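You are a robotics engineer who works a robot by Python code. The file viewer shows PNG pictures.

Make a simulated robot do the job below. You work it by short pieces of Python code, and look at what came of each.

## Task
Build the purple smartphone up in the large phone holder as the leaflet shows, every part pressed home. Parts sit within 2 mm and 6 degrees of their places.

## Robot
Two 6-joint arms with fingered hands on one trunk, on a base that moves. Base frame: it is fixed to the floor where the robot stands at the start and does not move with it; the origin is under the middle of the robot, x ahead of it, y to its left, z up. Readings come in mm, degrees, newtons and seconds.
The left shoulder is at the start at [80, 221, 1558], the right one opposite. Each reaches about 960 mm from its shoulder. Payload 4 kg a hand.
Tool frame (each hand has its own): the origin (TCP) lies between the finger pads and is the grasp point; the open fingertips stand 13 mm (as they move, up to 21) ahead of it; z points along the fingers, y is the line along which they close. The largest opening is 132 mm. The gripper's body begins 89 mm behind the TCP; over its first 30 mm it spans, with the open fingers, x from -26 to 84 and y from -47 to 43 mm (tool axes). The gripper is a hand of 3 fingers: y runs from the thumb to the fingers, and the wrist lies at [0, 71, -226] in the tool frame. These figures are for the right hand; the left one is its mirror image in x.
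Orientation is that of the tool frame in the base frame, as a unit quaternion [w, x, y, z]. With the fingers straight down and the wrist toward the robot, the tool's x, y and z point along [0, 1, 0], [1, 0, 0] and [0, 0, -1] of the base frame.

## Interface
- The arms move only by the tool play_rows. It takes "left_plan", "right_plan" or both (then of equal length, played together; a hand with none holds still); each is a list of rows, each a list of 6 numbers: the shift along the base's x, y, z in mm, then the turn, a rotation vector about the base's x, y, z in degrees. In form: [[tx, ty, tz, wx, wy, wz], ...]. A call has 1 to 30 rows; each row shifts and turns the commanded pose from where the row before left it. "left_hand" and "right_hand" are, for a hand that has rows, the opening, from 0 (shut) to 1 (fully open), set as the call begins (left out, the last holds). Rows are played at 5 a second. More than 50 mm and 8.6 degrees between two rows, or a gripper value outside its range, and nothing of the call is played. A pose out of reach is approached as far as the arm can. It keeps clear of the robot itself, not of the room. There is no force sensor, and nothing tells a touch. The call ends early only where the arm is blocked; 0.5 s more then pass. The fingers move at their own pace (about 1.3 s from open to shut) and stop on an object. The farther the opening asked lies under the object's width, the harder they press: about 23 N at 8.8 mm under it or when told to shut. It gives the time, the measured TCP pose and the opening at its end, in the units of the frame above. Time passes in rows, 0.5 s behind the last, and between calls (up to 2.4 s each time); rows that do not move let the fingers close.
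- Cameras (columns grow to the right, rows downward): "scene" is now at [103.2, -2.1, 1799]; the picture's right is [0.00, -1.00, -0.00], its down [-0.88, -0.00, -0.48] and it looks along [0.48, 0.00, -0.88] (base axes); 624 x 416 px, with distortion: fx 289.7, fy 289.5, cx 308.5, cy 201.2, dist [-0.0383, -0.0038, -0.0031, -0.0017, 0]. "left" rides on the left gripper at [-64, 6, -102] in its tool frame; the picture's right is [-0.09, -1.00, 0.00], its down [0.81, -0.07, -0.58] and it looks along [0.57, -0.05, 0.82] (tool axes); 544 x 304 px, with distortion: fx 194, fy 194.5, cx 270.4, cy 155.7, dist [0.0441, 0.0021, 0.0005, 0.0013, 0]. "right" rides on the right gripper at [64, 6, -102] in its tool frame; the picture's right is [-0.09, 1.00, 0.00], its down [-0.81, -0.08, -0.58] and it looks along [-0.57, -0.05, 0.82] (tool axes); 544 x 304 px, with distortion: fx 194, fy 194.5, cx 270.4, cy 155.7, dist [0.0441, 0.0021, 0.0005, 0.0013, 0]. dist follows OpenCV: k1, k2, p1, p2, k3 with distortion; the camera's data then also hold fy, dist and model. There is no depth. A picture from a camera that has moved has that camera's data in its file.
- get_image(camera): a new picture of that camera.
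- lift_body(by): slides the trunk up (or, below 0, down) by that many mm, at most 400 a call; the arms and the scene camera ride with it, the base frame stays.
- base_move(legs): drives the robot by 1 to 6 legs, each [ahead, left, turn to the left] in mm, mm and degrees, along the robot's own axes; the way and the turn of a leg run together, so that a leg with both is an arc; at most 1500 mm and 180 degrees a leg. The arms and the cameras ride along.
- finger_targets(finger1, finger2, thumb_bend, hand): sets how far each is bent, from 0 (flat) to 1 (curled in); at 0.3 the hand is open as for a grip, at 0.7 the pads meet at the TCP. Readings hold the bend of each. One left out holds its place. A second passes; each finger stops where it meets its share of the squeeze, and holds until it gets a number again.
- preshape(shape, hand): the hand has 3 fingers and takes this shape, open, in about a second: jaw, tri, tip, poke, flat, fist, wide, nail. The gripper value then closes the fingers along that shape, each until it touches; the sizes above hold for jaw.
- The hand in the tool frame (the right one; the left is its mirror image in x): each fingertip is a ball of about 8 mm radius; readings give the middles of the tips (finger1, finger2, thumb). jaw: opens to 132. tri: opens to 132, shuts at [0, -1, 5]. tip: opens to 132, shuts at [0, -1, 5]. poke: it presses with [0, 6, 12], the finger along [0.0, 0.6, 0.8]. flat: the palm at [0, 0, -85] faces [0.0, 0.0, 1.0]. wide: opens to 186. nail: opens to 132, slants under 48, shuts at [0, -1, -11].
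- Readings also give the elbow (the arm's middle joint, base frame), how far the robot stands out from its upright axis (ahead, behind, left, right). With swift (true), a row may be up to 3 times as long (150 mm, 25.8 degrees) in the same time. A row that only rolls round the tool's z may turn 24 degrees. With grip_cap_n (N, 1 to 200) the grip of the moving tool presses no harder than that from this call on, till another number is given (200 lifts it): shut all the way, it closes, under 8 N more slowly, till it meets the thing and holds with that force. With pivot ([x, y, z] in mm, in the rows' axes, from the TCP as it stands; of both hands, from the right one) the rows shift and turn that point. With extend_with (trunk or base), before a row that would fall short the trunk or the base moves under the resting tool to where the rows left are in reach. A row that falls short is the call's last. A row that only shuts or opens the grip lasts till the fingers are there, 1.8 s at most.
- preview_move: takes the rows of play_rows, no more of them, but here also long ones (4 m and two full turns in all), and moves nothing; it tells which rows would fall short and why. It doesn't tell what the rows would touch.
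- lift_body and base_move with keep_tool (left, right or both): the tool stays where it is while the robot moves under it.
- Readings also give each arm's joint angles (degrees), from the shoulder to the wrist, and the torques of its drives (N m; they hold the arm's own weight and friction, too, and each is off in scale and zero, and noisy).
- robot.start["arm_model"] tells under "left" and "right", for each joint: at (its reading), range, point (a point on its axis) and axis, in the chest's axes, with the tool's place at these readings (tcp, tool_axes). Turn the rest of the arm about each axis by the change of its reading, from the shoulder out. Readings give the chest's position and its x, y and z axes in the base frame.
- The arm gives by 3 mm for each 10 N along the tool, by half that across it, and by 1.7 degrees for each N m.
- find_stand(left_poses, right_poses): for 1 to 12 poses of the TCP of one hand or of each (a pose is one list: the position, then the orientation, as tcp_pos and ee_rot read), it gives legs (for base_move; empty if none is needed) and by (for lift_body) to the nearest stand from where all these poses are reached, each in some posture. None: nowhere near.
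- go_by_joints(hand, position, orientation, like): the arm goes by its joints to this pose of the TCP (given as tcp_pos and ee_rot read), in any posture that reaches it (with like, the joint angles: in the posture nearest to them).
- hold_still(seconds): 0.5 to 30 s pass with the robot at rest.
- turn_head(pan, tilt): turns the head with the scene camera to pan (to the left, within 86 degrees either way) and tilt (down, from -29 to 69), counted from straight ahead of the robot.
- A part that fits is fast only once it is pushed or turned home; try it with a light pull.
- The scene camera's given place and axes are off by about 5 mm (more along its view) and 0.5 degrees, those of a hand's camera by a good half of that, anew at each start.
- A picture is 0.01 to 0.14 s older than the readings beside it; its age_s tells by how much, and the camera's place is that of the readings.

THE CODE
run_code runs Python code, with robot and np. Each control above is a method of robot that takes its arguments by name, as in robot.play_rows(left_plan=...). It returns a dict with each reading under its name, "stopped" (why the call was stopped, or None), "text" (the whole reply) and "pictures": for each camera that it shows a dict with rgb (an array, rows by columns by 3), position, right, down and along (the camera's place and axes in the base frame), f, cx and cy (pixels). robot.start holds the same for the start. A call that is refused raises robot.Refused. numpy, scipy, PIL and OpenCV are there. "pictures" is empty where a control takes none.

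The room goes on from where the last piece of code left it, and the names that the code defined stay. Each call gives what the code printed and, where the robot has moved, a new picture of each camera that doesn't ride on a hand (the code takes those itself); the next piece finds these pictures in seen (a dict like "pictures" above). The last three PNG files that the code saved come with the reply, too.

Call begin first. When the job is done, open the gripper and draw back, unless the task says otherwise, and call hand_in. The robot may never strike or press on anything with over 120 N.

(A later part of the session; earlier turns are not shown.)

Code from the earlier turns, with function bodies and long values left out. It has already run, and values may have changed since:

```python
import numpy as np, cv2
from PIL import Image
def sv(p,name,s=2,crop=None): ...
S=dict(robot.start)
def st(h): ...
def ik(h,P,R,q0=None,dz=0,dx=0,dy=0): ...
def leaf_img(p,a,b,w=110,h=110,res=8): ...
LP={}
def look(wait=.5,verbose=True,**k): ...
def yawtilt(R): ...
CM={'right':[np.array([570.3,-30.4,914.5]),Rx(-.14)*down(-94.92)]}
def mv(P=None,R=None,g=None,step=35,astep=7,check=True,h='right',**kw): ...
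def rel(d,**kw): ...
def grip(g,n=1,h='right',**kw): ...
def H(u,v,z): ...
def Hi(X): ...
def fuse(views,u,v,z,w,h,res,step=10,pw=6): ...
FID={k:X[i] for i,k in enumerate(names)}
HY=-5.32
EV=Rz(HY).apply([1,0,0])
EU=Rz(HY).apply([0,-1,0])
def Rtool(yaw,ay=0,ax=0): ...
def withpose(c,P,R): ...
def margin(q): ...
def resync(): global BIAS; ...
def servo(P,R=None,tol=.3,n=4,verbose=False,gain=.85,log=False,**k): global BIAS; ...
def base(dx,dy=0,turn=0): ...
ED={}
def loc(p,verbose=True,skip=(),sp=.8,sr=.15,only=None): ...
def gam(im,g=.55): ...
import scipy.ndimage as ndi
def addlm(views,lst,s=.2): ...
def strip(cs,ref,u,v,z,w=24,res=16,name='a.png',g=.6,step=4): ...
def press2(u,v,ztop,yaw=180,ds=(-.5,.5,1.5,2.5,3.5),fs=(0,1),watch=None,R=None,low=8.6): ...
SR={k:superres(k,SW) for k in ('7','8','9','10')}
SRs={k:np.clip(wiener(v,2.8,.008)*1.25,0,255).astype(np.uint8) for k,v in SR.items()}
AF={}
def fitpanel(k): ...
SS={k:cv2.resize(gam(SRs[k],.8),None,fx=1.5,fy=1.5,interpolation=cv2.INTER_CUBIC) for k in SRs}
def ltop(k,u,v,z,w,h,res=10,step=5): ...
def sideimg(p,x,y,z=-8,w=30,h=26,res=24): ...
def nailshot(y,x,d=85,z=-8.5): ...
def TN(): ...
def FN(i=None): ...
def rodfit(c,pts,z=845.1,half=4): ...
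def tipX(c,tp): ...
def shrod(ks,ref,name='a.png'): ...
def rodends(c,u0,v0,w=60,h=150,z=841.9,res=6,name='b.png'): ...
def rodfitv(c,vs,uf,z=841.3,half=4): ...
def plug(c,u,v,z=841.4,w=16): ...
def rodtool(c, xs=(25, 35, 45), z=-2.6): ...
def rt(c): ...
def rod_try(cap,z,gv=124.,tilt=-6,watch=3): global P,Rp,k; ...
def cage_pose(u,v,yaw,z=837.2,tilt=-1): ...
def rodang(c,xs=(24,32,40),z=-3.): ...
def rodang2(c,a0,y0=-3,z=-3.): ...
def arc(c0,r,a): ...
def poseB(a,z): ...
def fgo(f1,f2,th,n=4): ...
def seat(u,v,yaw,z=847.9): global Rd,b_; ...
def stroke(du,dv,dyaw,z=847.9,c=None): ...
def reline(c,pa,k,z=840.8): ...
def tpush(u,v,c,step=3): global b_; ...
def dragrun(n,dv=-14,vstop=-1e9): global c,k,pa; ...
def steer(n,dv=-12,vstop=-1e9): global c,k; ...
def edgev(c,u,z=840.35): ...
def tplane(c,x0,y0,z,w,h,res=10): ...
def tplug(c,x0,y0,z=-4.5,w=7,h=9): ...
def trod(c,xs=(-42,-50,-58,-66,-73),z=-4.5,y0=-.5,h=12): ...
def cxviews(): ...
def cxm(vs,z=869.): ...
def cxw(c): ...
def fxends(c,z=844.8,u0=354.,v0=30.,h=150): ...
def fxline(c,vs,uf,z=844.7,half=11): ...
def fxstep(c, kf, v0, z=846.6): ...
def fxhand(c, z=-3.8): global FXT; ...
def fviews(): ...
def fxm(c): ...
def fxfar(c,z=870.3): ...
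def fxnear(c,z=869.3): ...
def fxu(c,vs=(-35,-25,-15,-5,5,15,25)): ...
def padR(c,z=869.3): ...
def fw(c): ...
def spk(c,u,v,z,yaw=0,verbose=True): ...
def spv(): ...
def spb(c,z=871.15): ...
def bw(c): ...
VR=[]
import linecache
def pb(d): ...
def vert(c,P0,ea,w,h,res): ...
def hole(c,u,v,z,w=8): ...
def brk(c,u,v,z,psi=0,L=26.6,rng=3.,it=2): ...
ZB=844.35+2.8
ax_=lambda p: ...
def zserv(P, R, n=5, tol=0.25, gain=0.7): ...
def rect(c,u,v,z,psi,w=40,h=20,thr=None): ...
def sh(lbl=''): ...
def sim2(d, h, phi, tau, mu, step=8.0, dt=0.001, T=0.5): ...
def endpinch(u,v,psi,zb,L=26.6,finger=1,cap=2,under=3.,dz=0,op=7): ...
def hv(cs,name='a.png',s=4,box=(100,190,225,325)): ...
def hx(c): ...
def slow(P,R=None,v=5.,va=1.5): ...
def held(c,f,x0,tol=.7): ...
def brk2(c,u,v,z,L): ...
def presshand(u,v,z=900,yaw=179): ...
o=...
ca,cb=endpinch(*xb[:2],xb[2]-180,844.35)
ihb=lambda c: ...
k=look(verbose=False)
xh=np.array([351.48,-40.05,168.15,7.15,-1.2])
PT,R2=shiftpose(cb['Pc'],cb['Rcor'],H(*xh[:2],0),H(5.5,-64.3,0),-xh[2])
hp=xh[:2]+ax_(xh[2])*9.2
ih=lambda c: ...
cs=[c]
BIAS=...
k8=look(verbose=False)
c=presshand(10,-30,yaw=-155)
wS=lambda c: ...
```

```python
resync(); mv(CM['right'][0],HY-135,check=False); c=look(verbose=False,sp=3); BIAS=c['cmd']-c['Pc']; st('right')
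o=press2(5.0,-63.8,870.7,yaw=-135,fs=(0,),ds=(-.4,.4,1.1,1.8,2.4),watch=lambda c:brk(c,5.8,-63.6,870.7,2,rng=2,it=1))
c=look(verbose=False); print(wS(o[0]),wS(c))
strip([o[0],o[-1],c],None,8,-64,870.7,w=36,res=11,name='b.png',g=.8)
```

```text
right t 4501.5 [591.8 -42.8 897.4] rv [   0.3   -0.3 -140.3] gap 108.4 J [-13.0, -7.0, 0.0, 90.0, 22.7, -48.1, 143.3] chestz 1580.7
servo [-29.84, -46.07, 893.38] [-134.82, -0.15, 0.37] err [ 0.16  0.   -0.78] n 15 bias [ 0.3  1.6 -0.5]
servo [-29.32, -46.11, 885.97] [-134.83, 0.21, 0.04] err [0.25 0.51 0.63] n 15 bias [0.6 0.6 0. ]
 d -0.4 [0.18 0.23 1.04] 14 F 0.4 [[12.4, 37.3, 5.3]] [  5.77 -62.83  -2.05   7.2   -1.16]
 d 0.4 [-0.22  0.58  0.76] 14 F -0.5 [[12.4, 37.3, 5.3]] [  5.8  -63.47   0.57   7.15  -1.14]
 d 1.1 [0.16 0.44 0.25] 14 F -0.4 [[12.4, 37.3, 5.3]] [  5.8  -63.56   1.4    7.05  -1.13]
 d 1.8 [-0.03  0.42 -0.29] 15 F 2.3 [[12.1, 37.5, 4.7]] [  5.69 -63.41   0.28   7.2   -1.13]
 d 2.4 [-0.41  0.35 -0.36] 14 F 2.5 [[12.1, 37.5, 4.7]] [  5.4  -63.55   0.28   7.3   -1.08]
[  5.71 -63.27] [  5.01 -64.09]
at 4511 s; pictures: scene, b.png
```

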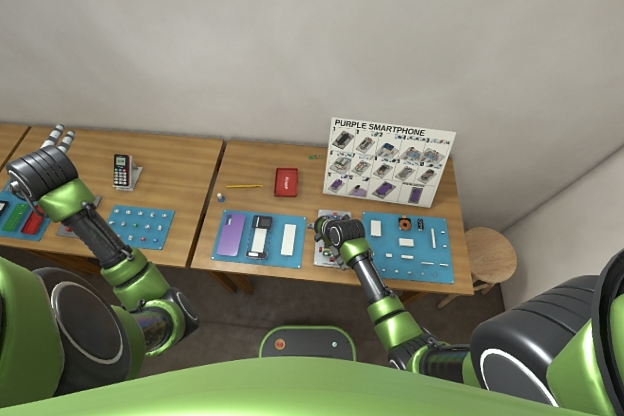

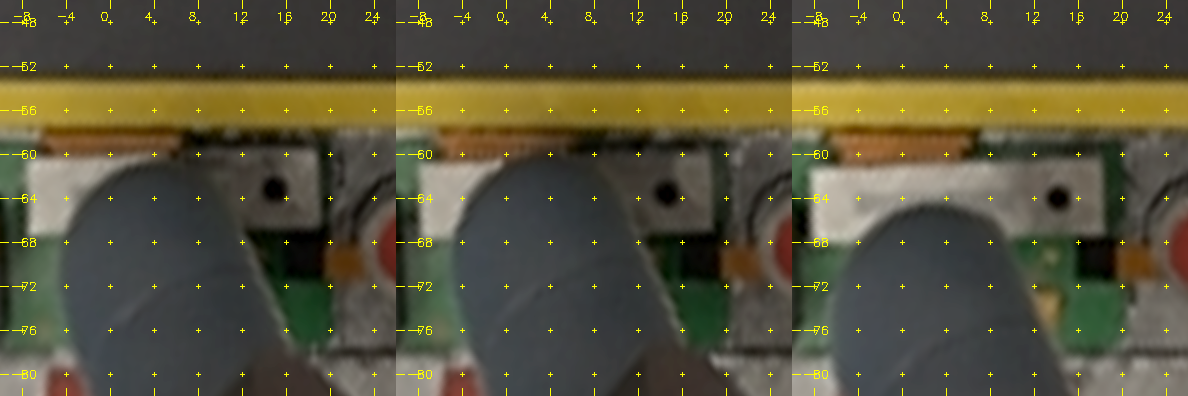

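```python
o=press2(5.0,-64.4,870.7,yaw=-135,fs=(0,),ds=(.8,1.6,2.4,3.0),watch=wS)
mv(H(8,-55,893)+BIAS,HY-110); c1=look(); print(brk2(c1,5,-64.4,870.7,26.6)); mv(H(8,20,893)+BIAS,HY-110); c2=look(verbose=False); print(brk2(c2,10.2,34.4,870.85,38),bw(c2))
Image.fromarray(gam(fuse([c1,c2],0,-5,870.8,90,170,6,10),.8)).save('b.png')
```

```text
servo [-29.65, -46.95, 892.12] [-134.84, 0.16, 0.1] err [ 0.61  0.29 -0.12] n 16 bias [ 0.7  1.  -0.7]
servo [-30.51, -46.44, 886.04] [-134.83, 0.0, -0.21] err [ 0.03 -0.51 -0.04] n 14 bias [ 0.6  0.1 -0.8]
 d 0.8 [ 0.03 -0.21  0.47] 14 F 2.7 [[12.1, 37.5, 4.7]] [  5.05 -64.09]
 d 1.6 [-0.05  0.1  -0.34] 14 F 1.9 [[12.4, 37.7, 4.2]] [  5.08 -64.01]
 d 2.4 [0.06 0.09 0.95] 14 F 3.0 [[12.1, 37.5, 6.4]] [  5.   -63.99]
 d 3.0 [ 0.2  -0.08  0.39] 14 F 6.4 [[12.1, 37.5, 6.4]] [  5.04 -63.97]
loc {'hBL': 0.08, 'rBL': 0.58, 'lBR': 0.13, 'motor': 0.25, 'bta': 0.08, 'btb': 0.03, 'btc': 0.1, 'btd': 0.06, 'bte': 0.57, 'btf': 0.15} {'frisL': (8, -0.14), 'frisR': (8, -0.08), 'frisT': (2, 0.63), 'plateL': (10, -0.07), 'plateB': (14, 0.21), 'matRB': (3, -0.04), 'matLB': (2, 0.03), 'sBLL': (3, -0.01), 'sBLB': (2, 0.09), 'sBRR': (2, -0.11), 'sBRB': (1, 0.52), 'sBL': (2, -0.07), 'sBB': (3, 0.03)} d [ 0.46  0.02 -0.06 -0.15  0.13  0.13] sig [0.06 0.05 0.09 0.04 0.06 0.04]
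(array([  5.  , -64.27,   2.62,   7.  ,  -1.36]), array([  4.99, -63.95]))
(array([10.3 , 34.58,  0.11,  7.  , -1.26]), array([10.27, 34.46])) ([0.46, -14.6, 872.33], -0.02)
at 4526 s; pictures: scene, b.png
```

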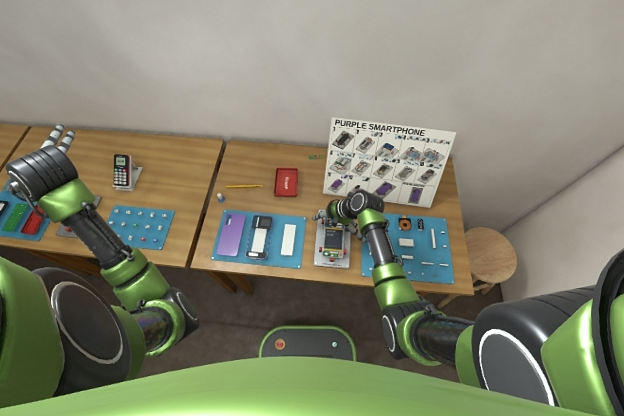

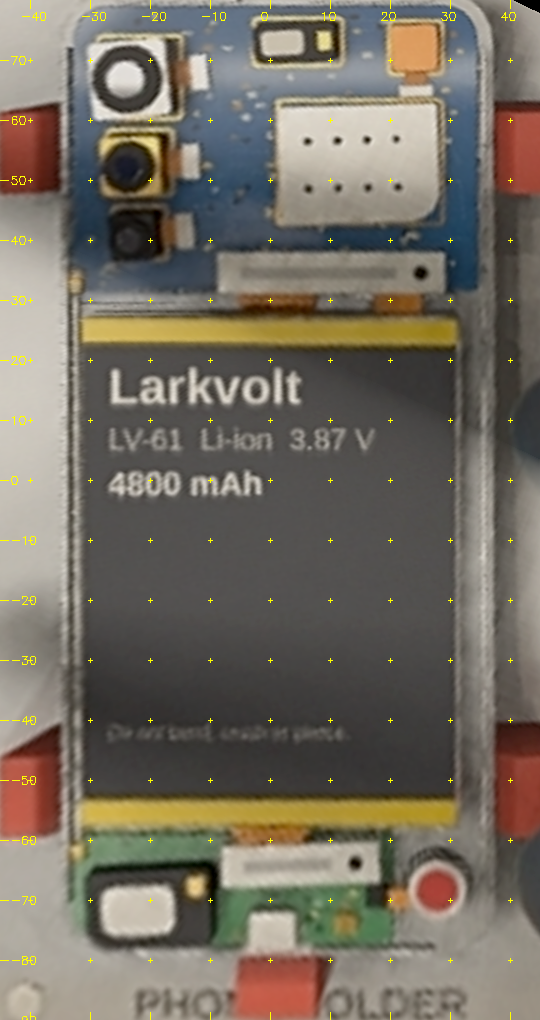

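```python
ks=sorted([k for k in linecache.cache if k.startswith('code')],key=lambda k:int(k[4:]))
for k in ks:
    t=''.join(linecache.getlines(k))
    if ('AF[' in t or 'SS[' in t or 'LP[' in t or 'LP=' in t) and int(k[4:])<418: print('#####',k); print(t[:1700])
print(LP)
```

```text
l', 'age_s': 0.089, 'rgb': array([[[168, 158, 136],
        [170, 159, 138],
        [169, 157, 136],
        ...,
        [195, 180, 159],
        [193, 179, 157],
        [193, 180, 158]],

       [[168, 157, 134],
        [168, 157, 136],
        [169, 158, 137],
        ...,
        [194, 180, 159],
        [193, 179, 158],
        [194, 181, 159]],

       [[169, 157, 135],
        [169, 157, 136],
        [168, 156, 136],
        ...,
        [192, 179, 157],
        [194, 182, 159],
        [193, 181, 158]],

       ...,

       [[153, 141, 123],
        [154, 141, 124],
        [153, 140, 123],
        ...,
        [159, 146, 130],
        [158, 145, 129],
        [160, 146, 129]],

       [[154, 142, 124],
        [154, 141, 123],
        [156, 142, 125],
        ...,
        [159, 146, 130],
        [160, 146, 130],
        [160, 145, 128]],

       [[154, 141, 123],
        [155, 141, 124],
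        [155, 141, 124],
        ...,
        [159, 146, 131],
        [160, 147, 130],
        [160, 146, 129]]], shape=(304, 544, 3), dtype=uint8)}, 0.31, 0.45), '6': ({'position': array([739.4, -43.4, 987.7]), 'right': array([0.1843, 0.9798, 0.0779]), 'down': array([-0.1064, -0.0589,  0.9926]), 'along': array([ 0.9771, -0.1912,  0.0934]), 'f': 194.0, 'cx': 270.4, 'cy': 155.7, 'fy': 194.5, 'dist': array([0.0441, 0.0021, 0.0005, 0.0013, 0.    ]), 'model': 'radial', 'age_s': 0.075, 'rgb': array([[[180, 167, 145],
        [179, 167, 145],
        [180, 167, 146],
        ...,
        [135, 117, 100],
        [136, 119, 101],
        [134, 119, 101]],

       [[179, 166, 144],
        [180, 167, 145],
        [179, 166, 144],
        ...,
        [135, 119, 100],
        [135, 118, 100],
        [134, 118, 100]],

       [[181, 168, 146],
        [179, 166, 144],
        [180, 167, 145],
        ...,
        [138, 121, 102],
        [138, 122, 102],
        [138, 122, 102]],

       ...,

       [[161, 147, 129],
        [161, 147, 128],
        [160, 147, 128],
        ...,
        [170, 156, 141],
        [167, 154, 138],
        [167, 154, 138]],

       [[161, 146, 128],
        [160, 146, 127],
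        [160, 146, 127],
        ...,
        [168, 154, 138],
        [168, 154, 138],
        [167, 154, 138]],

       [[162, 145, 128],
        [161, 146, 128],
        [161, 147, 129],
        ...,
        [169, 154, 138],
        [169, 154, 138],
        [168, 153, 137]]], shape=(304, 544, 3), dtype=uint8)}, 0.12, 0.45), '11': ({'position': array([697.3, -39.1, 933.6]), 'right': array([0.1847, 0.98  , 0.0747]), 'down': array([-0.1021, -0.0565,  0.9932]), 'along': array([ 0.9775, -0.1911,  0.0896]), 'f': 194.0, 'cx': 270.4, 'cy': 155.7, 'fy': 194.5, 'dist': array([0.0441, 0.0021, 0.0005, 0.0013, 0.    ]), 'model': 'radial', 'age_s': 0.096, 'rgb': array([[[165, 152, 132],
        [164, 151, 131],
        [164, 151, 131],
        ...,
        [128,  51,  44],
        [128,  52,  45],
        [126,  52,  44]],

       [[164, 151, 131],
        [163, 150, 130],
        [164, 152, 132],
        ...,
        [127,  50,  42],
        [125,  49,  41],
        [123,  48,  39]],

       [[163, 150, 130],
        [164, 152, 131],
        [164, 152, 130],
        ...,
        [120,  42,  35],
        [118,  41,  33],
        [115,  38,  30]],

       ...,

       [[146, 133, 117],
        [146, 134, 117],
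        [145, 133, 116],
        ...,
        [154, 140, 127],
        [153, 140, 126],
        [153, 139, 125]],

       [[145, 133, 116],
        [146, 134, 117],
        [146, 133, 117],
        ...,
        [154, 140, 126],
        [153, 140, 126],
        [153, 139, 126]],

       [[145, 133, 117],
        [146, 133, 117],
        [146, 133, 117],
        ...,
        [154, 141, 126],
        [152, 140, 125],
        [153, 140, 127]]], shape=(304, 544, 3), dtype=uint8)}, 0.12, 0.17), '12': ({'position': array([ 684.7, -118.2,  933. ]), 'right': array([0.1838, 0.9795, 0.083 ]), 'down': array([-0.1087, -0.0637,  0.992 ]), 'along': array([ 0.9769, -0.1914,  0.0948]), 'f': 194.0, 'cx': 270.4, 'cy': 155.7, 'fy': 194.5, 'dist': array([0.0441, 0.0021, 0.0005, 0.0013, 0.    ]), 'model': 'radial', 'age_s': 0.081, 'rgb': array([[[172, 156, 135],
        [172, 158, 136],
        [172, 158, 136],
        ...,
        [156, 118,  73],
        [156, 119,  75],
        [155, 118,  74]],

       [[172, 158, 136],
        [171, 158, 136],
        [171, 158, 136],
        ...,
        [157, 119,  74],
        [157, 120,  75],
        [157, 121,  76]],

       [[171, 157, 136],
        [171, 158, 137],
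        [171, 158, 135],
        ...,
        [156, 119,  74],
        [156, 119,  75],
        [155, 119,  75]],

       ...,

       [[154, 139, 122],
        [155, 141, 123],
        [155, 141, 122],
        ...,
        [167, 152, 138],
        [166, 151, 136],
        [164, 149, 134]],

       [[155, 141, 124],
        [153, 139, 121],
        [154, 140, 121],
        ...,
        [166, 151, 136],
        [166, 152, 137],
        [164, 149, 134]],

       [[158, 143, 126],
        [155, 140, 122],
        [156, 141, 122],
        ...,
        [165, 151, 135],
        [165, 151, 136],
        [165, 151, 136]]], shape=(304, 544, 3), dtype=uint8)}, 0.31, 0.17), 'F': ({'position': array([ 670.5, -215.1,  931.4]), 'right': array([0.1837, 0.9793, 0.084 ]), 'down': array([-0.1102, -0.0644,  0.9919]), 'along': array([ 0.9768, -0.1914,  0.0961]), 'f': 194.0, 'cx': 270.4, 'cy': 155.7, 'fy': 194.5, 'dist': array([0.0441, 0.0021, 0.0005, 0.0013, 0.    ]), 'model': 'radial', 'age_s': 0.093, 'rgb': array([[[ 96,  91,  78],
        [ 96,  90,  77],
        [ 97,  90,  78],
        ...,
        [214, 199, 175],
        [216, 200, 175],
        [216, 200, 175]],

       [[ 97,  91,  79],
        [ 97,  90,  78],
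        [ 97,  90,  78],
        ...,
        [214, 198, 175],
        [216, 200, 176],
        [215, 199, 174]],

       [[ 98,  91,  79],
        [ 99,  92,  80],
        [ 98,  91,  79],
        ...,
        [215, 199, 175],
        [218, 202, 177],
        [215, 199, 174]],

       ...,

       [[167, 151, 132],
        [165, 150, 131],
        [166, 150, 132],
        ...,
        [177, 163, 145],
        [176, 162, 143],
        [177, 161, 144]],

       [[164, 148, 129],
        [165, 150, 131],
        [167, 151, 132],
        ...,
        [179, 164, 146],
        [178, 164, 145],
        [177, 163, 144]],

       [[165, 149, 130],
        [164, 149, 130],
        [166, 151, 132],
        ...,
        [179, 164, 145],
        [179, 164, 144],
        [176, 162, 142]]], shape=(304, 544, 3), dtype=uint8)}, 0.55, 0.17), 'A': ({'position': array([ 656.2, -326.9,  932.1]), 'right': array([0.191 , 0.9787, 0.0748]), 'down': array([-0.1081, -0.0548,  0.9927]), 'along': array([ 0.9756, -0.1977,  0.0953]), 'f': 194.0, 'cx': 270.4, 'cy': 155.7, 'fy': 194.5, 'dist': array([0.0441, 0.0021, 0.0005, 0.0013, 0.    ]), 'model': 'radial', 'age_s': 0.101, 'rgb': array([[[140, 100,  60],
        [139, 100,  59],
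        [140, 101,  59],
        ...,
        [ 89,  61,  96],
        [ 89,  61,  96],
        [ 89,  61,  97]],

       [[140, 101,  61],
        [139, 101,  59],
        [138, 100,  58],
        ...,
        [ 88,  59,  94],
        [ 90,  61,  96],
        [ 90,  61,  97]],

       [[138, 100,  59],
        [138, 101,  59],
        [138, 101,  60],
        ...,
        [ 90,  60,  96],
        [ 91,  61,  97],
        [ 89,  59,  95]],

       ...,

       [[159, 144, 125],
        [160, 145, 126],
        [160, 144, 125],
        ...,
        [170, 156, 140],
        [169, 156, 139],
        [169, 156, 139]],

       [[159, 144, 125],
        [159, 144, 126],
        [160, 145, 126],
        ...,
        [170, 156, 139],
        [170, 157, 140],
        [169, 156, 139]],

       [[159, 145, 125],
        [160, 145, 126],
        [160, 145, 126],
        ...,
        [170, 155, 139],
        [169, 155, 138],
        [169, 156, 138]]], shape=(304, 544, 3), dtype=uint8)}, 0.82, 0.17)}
at 4526 s; pictures: none, as the robot has not moved
```

```python
print(list(SR),list(SRs),list(LP))
Image.fromarray(np.hstack([leaf_img(*LP[k],w=90,h=100,res=8) for k in ('11','12')])).save('a.png')
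Image.fromarray(np.hstack([leaf_img(*LP[k],w=110,h=100,res=7) for k in ('F','A')])).save('b.png')
Image.fromarray(leaf_img(*LP['10'],w=100,h=110,res=10)).save('c.png')
```

```text
['7', '8', '9', '10'] ['7', '8', '9', '10'] ['2', '3', '4', '5', '10', '9', '8', '7', '6', '11', '12', 'F', 'A']
at 4526 s; pictures: a.png, b.png, c.png
```

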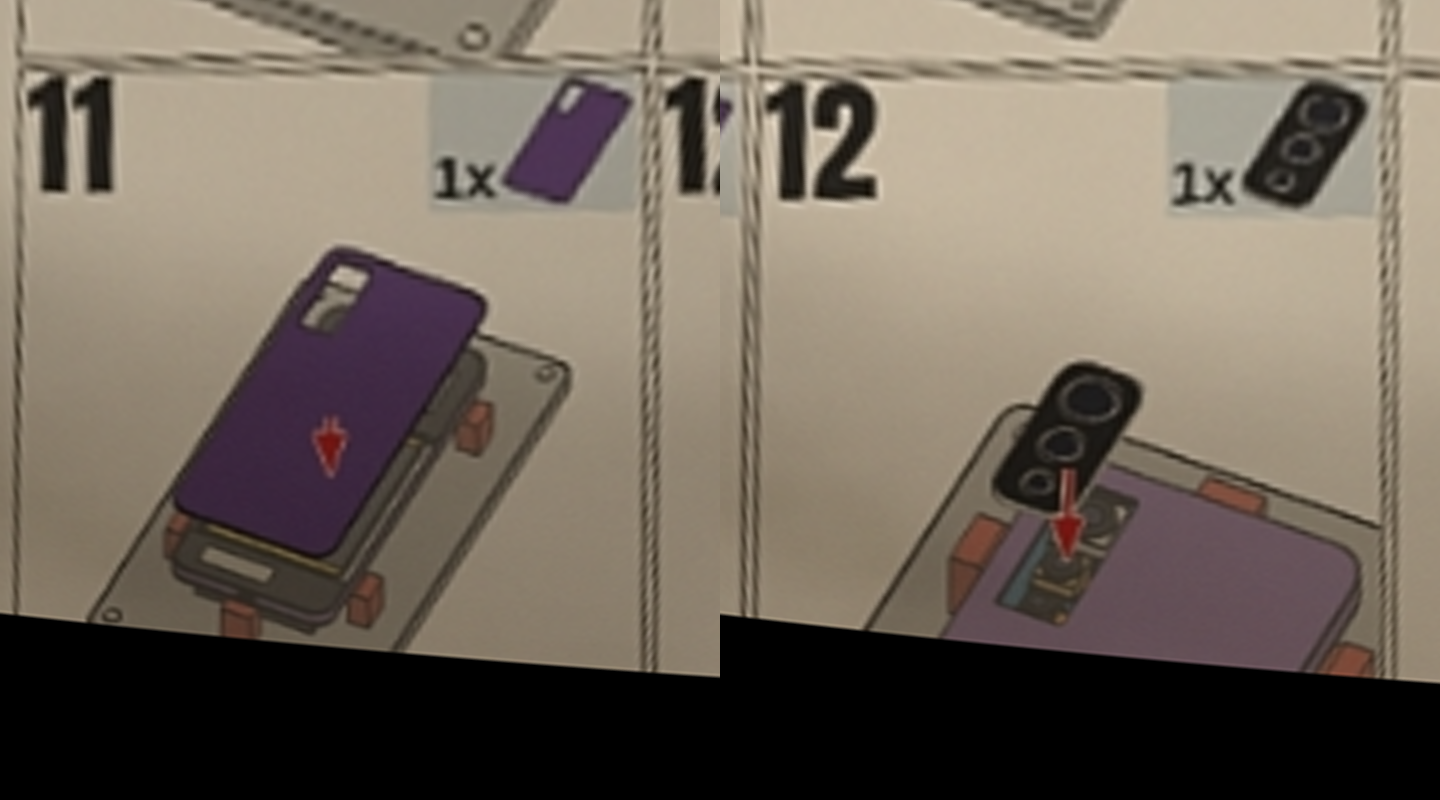

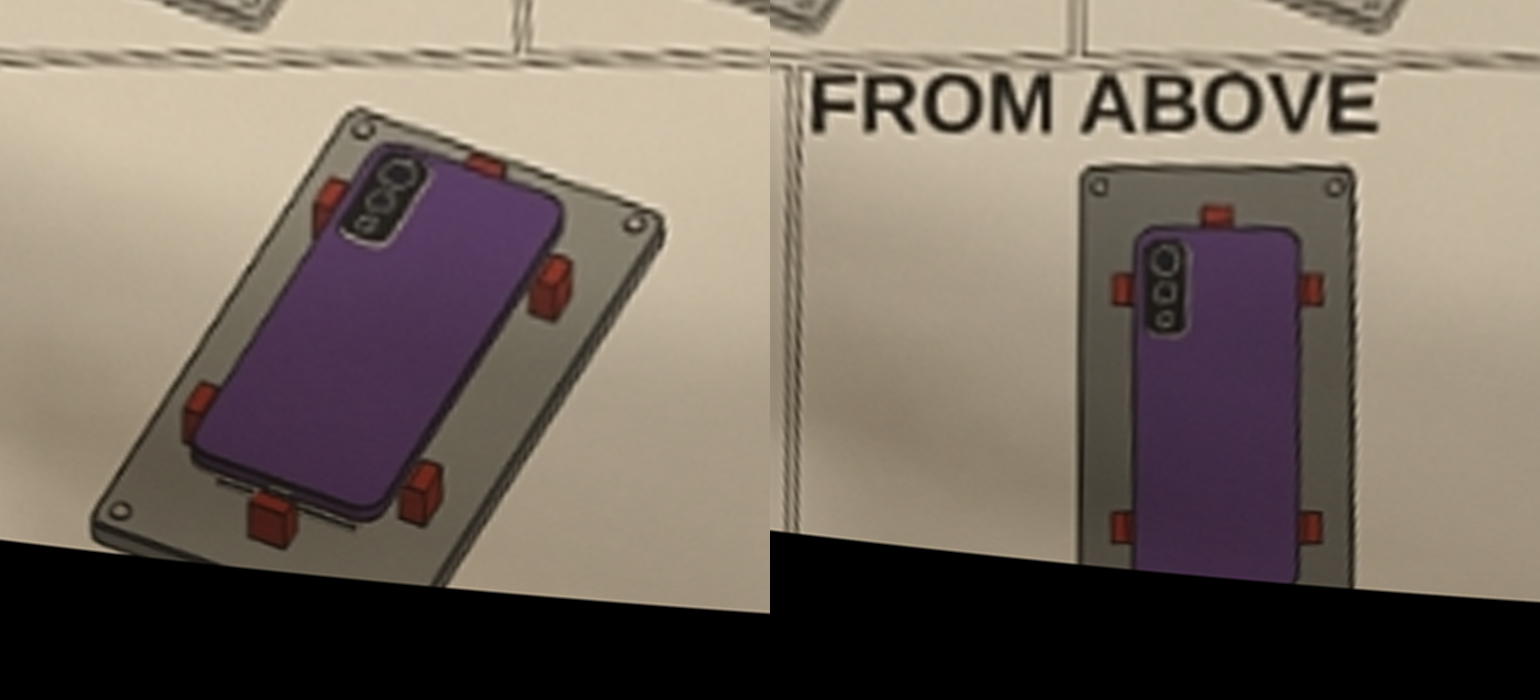

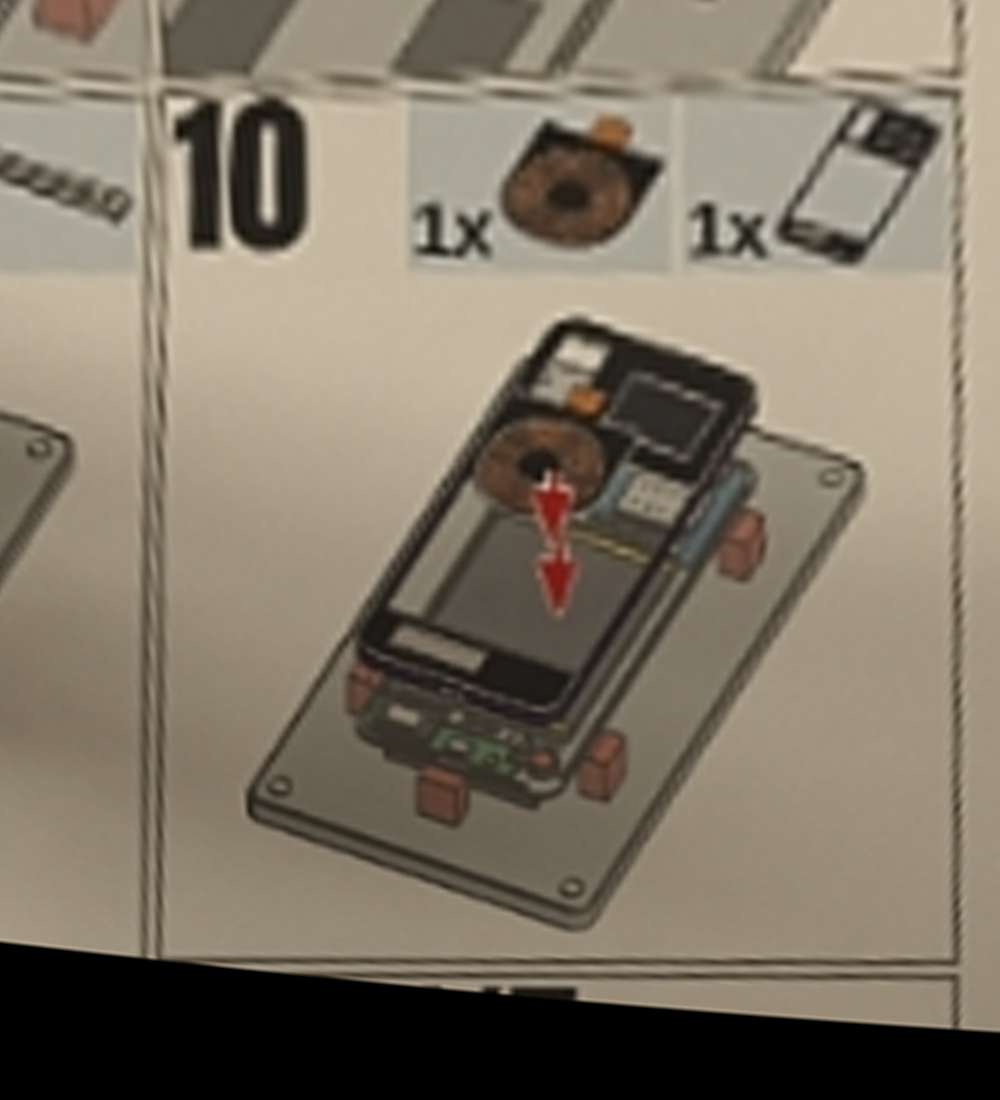

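```python
im=SS['10'].astype(np.float32)
def arrow(k,x0,y0,x1,y1):
    a=SS[k].astype(np.float32)[y0:y1,x0:x1]; r=(a[...,0]-.5*(a[...,1]+a[...,2]))/(a.mean(2)+5); m=np.clip((r-.8)*4,0,1); lab,n=ndi.label(m>0); out=[]
    for i in range(1,n+1):
        w=m*(lab==i)
        if w.sum()>600: yy,xx=np.mgrid[y0:y1,x0:x1]; out.append((round(float((w*xx).sum()/w.sum()),1),round(float((w*yy).sum()/w.sum()),1),int(w.sum())))
    return out
print(arrow('10',660,430,800,568),arrow('10',660,568,800,710),arrow('9',500,780,620,950),arrow('9',770,410,890,570))
P_=lambda k,u,v,z:(np.array([u,v,z-868,1])@AF[k]).round(1)
print(P_('9',5,-64.3,869.3),P_('9',10.25,34.45,869.45),P_('10',.15,-.1,871))
Image.fromarray(cv2.resize(SS['10'][240:580,540:920],None,fx=3,fy=3,interpolation=cv2.INTER_CUBIC)).save('a.png')
Image.fromarray(np.hstack([ltop('10',0,0,871.2+35+2.8,90,180,5,10),ltop('10',0,0,872.3+70,90,180,5,10)])).save('b.png')
```

```text
[(723.7, 496.0, 2282)] [(730.9, 623.8, 2291)] [(559.0, 864.2, 2551)] [(829.1, 493.7, 2179)]
[558.9 895.6] [827.9 523.1] [728.2 648.6]
at 4526 s; pictures: a.png, b.png
```

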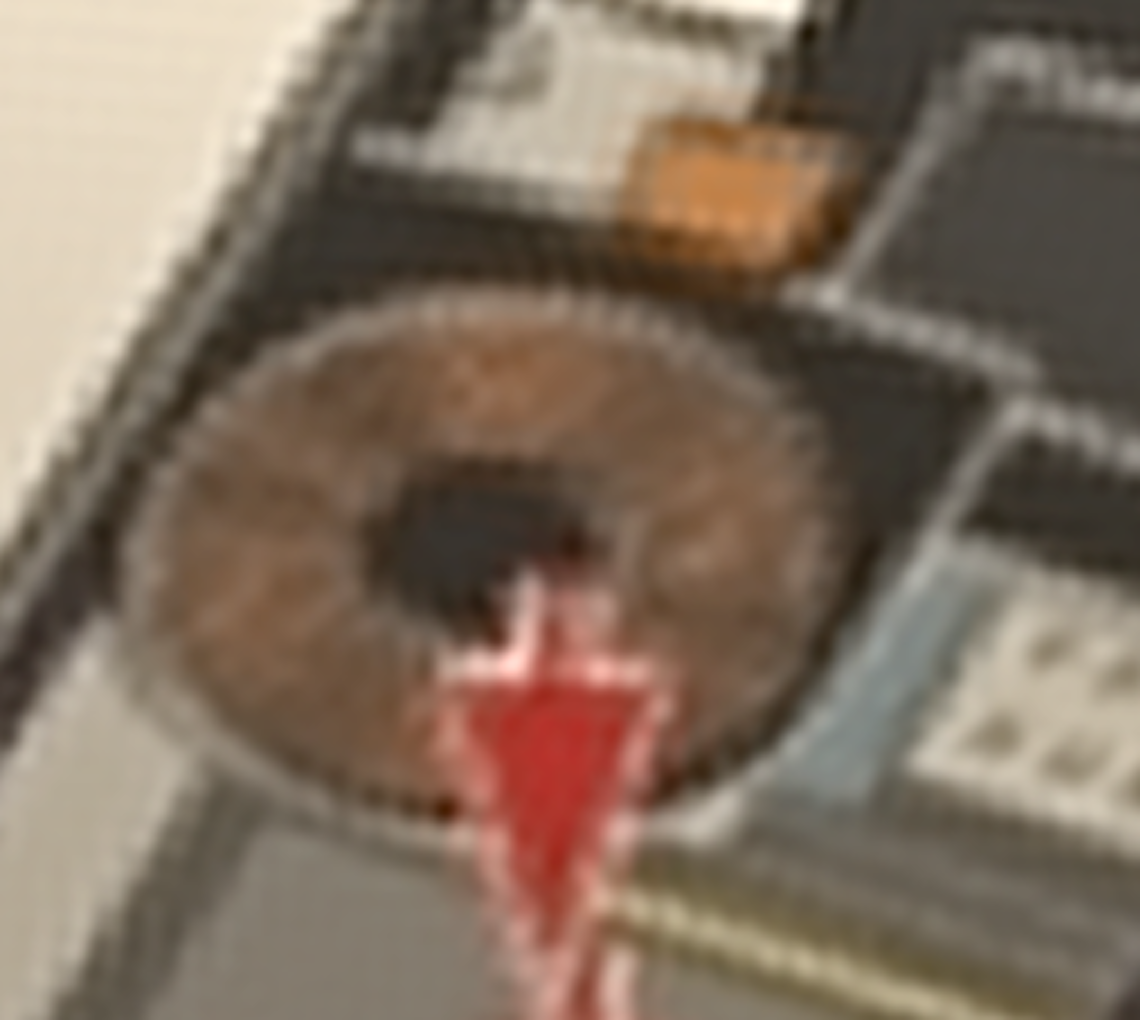

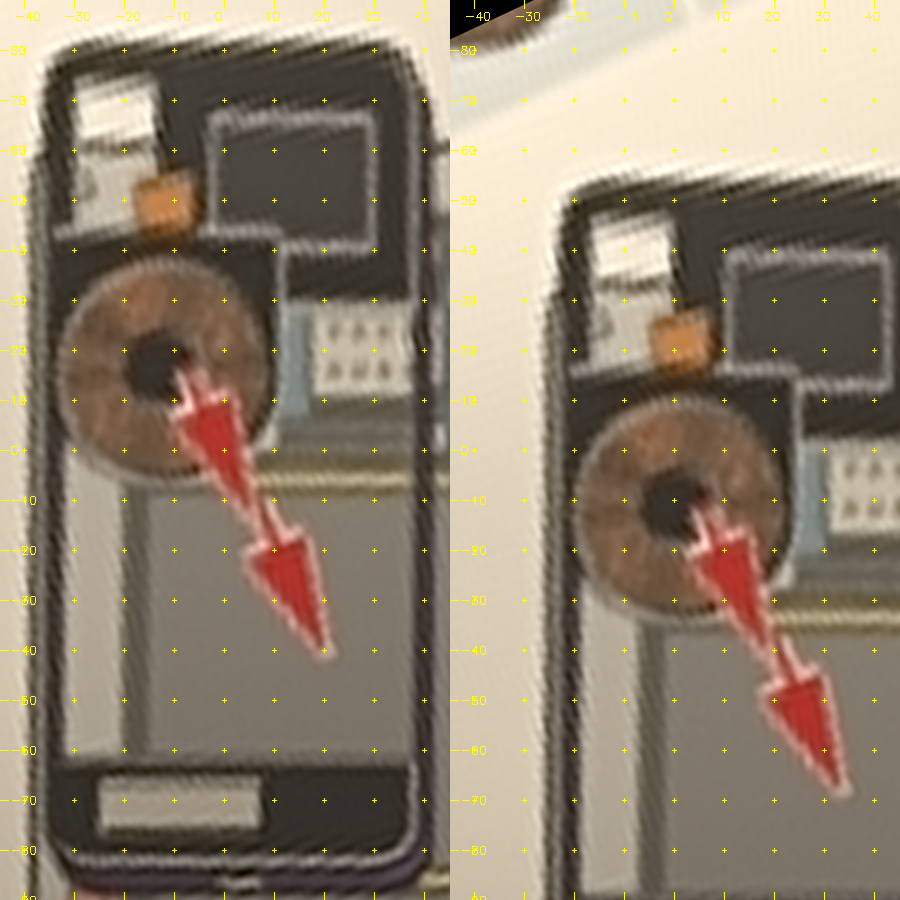

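```python
Image.fromarray(np.hstack([gam(leaf_img(*LP[k],w=90,h=100,res=8),.8) for k in ('5','6')])).save('a.png')
Image.fromarray(np.hstack([gam(leaf_img(*LP[k],w=90,h=100,res=8),.8) for k in ('4','8')])).save('b.png')
Image.fromarray(fuse(VR[2:],275,80,852.95,110,80,9,10)).save('c.png')
```

```text
at 4526 s; pictures: a.png, b.png, c.png
```

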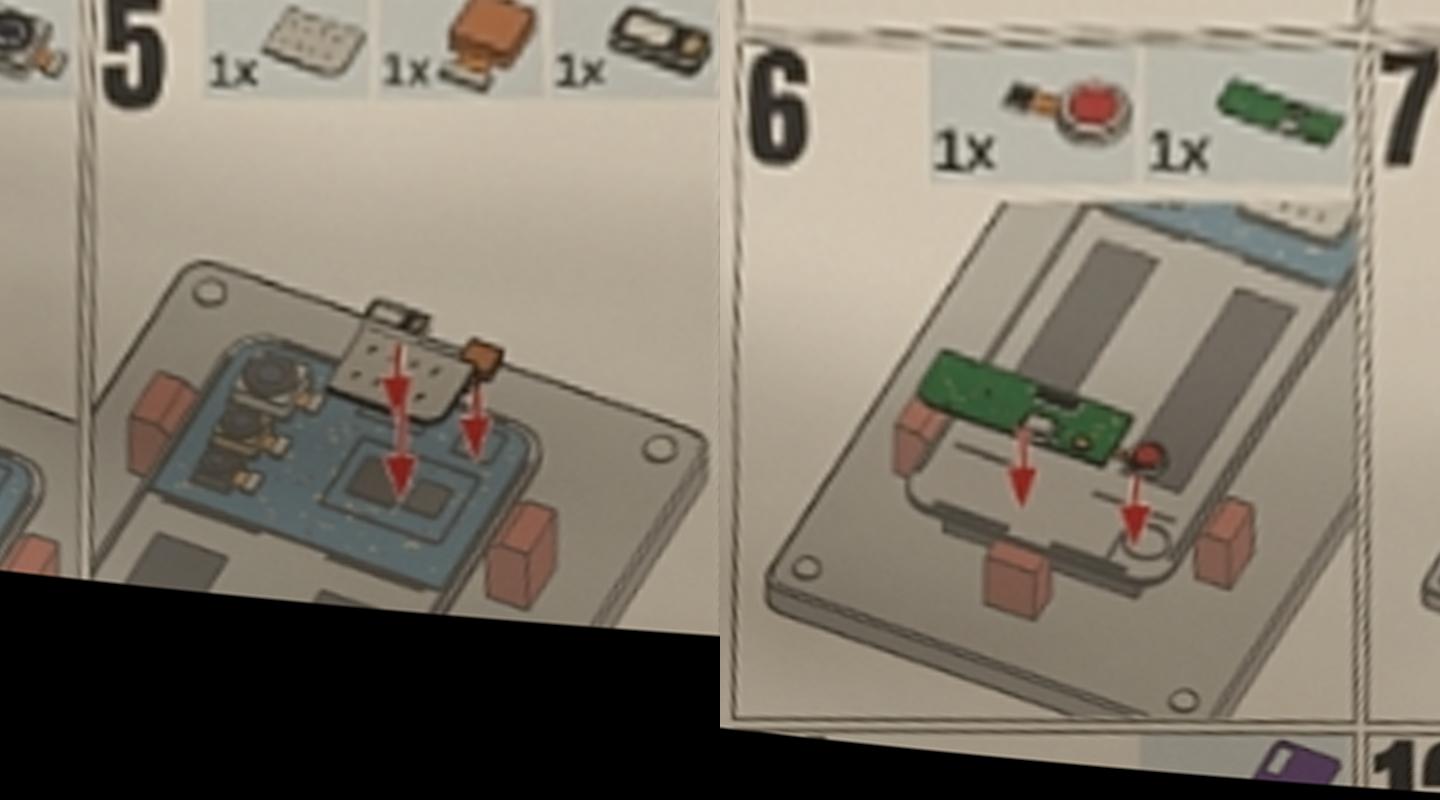

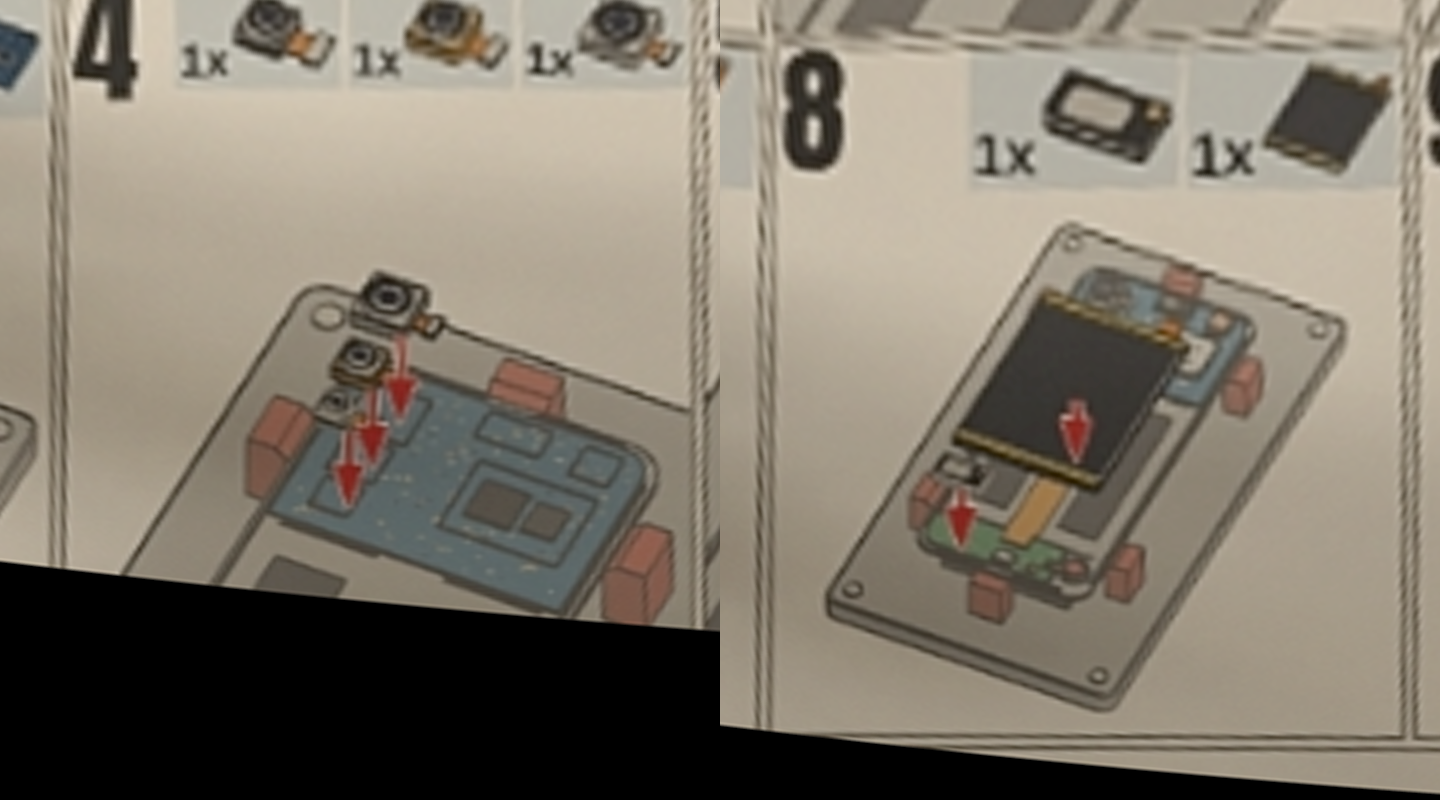

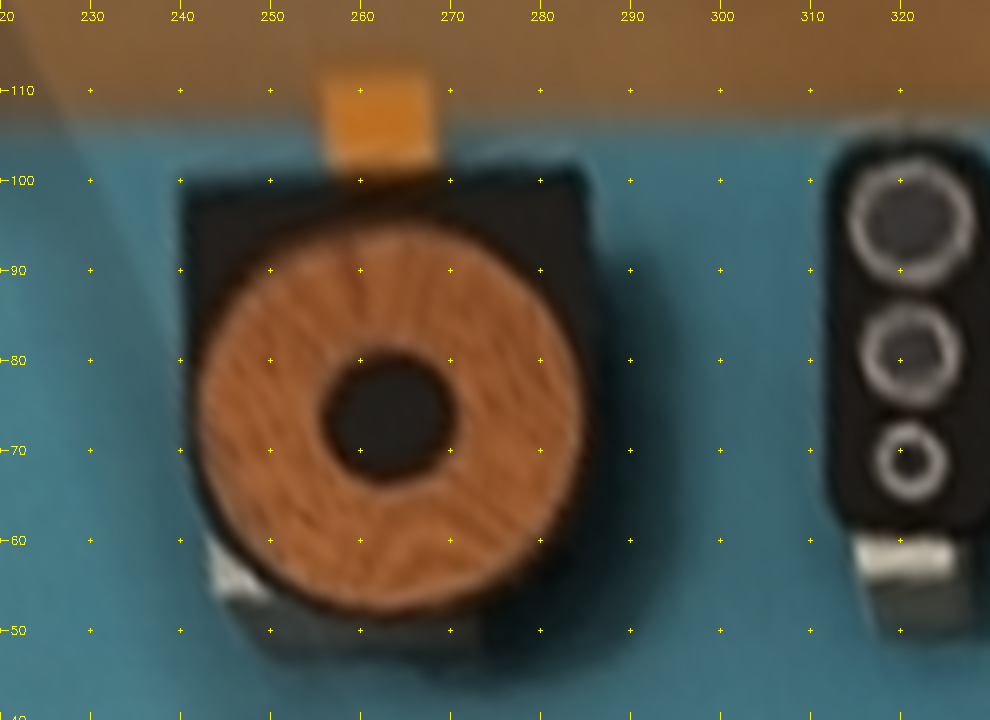

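```python
print({k:Hi(X).round(1).tolist() for k,X in FID.items()}); print(list(ED))
addlm([c1,c2],[('brLp',20,34.5,870.85,18,9),('brSp',10,-64.3,870.7,18,9)])
mv(H(0,0,935),HY-100,step=15); grip(100/132,4,grip_cap_n=200)
pk=[(H(-265,-25,860),Rtool(HY-90)),(H(-367,-25,858),Rtool(HY-90))]; pl=[(H(0,0,876),Rtool(HY-90))]
def marg(P,R,dx,dy,dz,q0): q,e=ik('right',P,R,q0,dz,dx,dy); return round(float(margin(q))) if e<1 else -99
q0=np.array(S['right_joint angles'],float)
for dy in (200,270,340): print(dy,[[marg(P,R,0,dy,dz,q0) for P,R in pk+pl] for dz in (0,-30,-60)])
base(0,270); VM=[]
for u,v,y,z in ((-265,-25,-90,905),(-265,15,-90,885),(-265,-70,-120,885),(-367,-25,-90,905),(-367,15,-100,885)):
    mv(H(u,v,z),HY+y,step=25); c=look(verbose=False,sp=3); VM.append(c); print(c['nfid'],Hi(c['position']).round(),c['sig'][:3].round(2),S['right_joint angles'])
BIAS=c['cmd']-c['Pc']
Image.fromarray(gam(fuse(VM,-315,-25,858.3,210,200,5,10),.7)).save('a.png'); sv(VM[0],'b.png',2)
```

```text
{'hBL': [-53.2, -101.0, 851.4], 'hBR': [53.3, -101.0, 851.5], 'hTL': [-53.3, 101.0, 851.4], 'hTR': [53.2, 101.0, 851.4], 'rBL': [112.1, -122.9, 844.8], 'rTL': [112.2, 113.0, 844.9], 'lBR': [-111.9, -117.9, 844.9], 'lTR': [-111.9, 68.0, 844.9], 'rTR': [418.1, 113.0, 844.9], 'rBR': [418.1, -122.8, 844.9], 'lBL': [-418.4, -117.9, 844.8]}
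['stripLL', 'stripLR', 'stripLB', 'stripLT', 'stripRL', 'stripRR', 'stripRB', 'stripRT', 'orangeL', 'orangeR', 'orangeB', 'orangeT', 'frisL', 'frisR', 'frisB', 'frisT', 'plateL', 'plateR', 'plateB', 'plateT', 'matRL', 'matRR', 'matRB', 'matRT', 'matLL', 'matLR', 'matLB', 'matLT', 'sTLL', 'sTLB', 'sTLT', 'sTRR', 'sTRB', 'sTRT', 'sBLL', 'sBLB', 'sBLT', 'sBRR', 'sBRB', 'sBRT', 'sTL', 'sTR', 'sTT', 'sBL', 'sBR', 'sBB']
200 [[42, 29, 39], [50, 38, 32], [57, 46, 26]]
270 [[46, 37, 34], [53, 45, 27], [55, 52, 20]]
340 [[46, 42, 26], [51, 50, 24], [45, 56, 17]]
base [132.4  57.3   0. ] -> [136.0, 328.8, 0.3]
3 [-259.   37. 1005.] [0.32 0.16 0.07] [-7.1, 4.0, 0.0, 79.2, 40.3, -76.5, 95.4]
4 [-259.   77.  985.] [0.17 0.16 0.05] [-6.0, 11.4, 0.0, 66.5, 41.3, -73.2, 91.0]
4 [-229.  -20.  986.] [0.18 0.1  0.1 ] [-12.0, -6.8, 0.0, 87.6, 32.4, -53.8, 124.5]
3 [-362.   37. 1006.] [0.27 0.25 0.25] [-20.5, 9.7, 0.0, 72.3, 38.8, -67.1, 105.3]
3 [-350.   74.  985.] [0.28 0.4  0.46] [-19.1, 15.1, 0.0, 61.5, 38.7, -57.5, 108.5]
at 4541 s; pictures: scene, a.png, b.png
```

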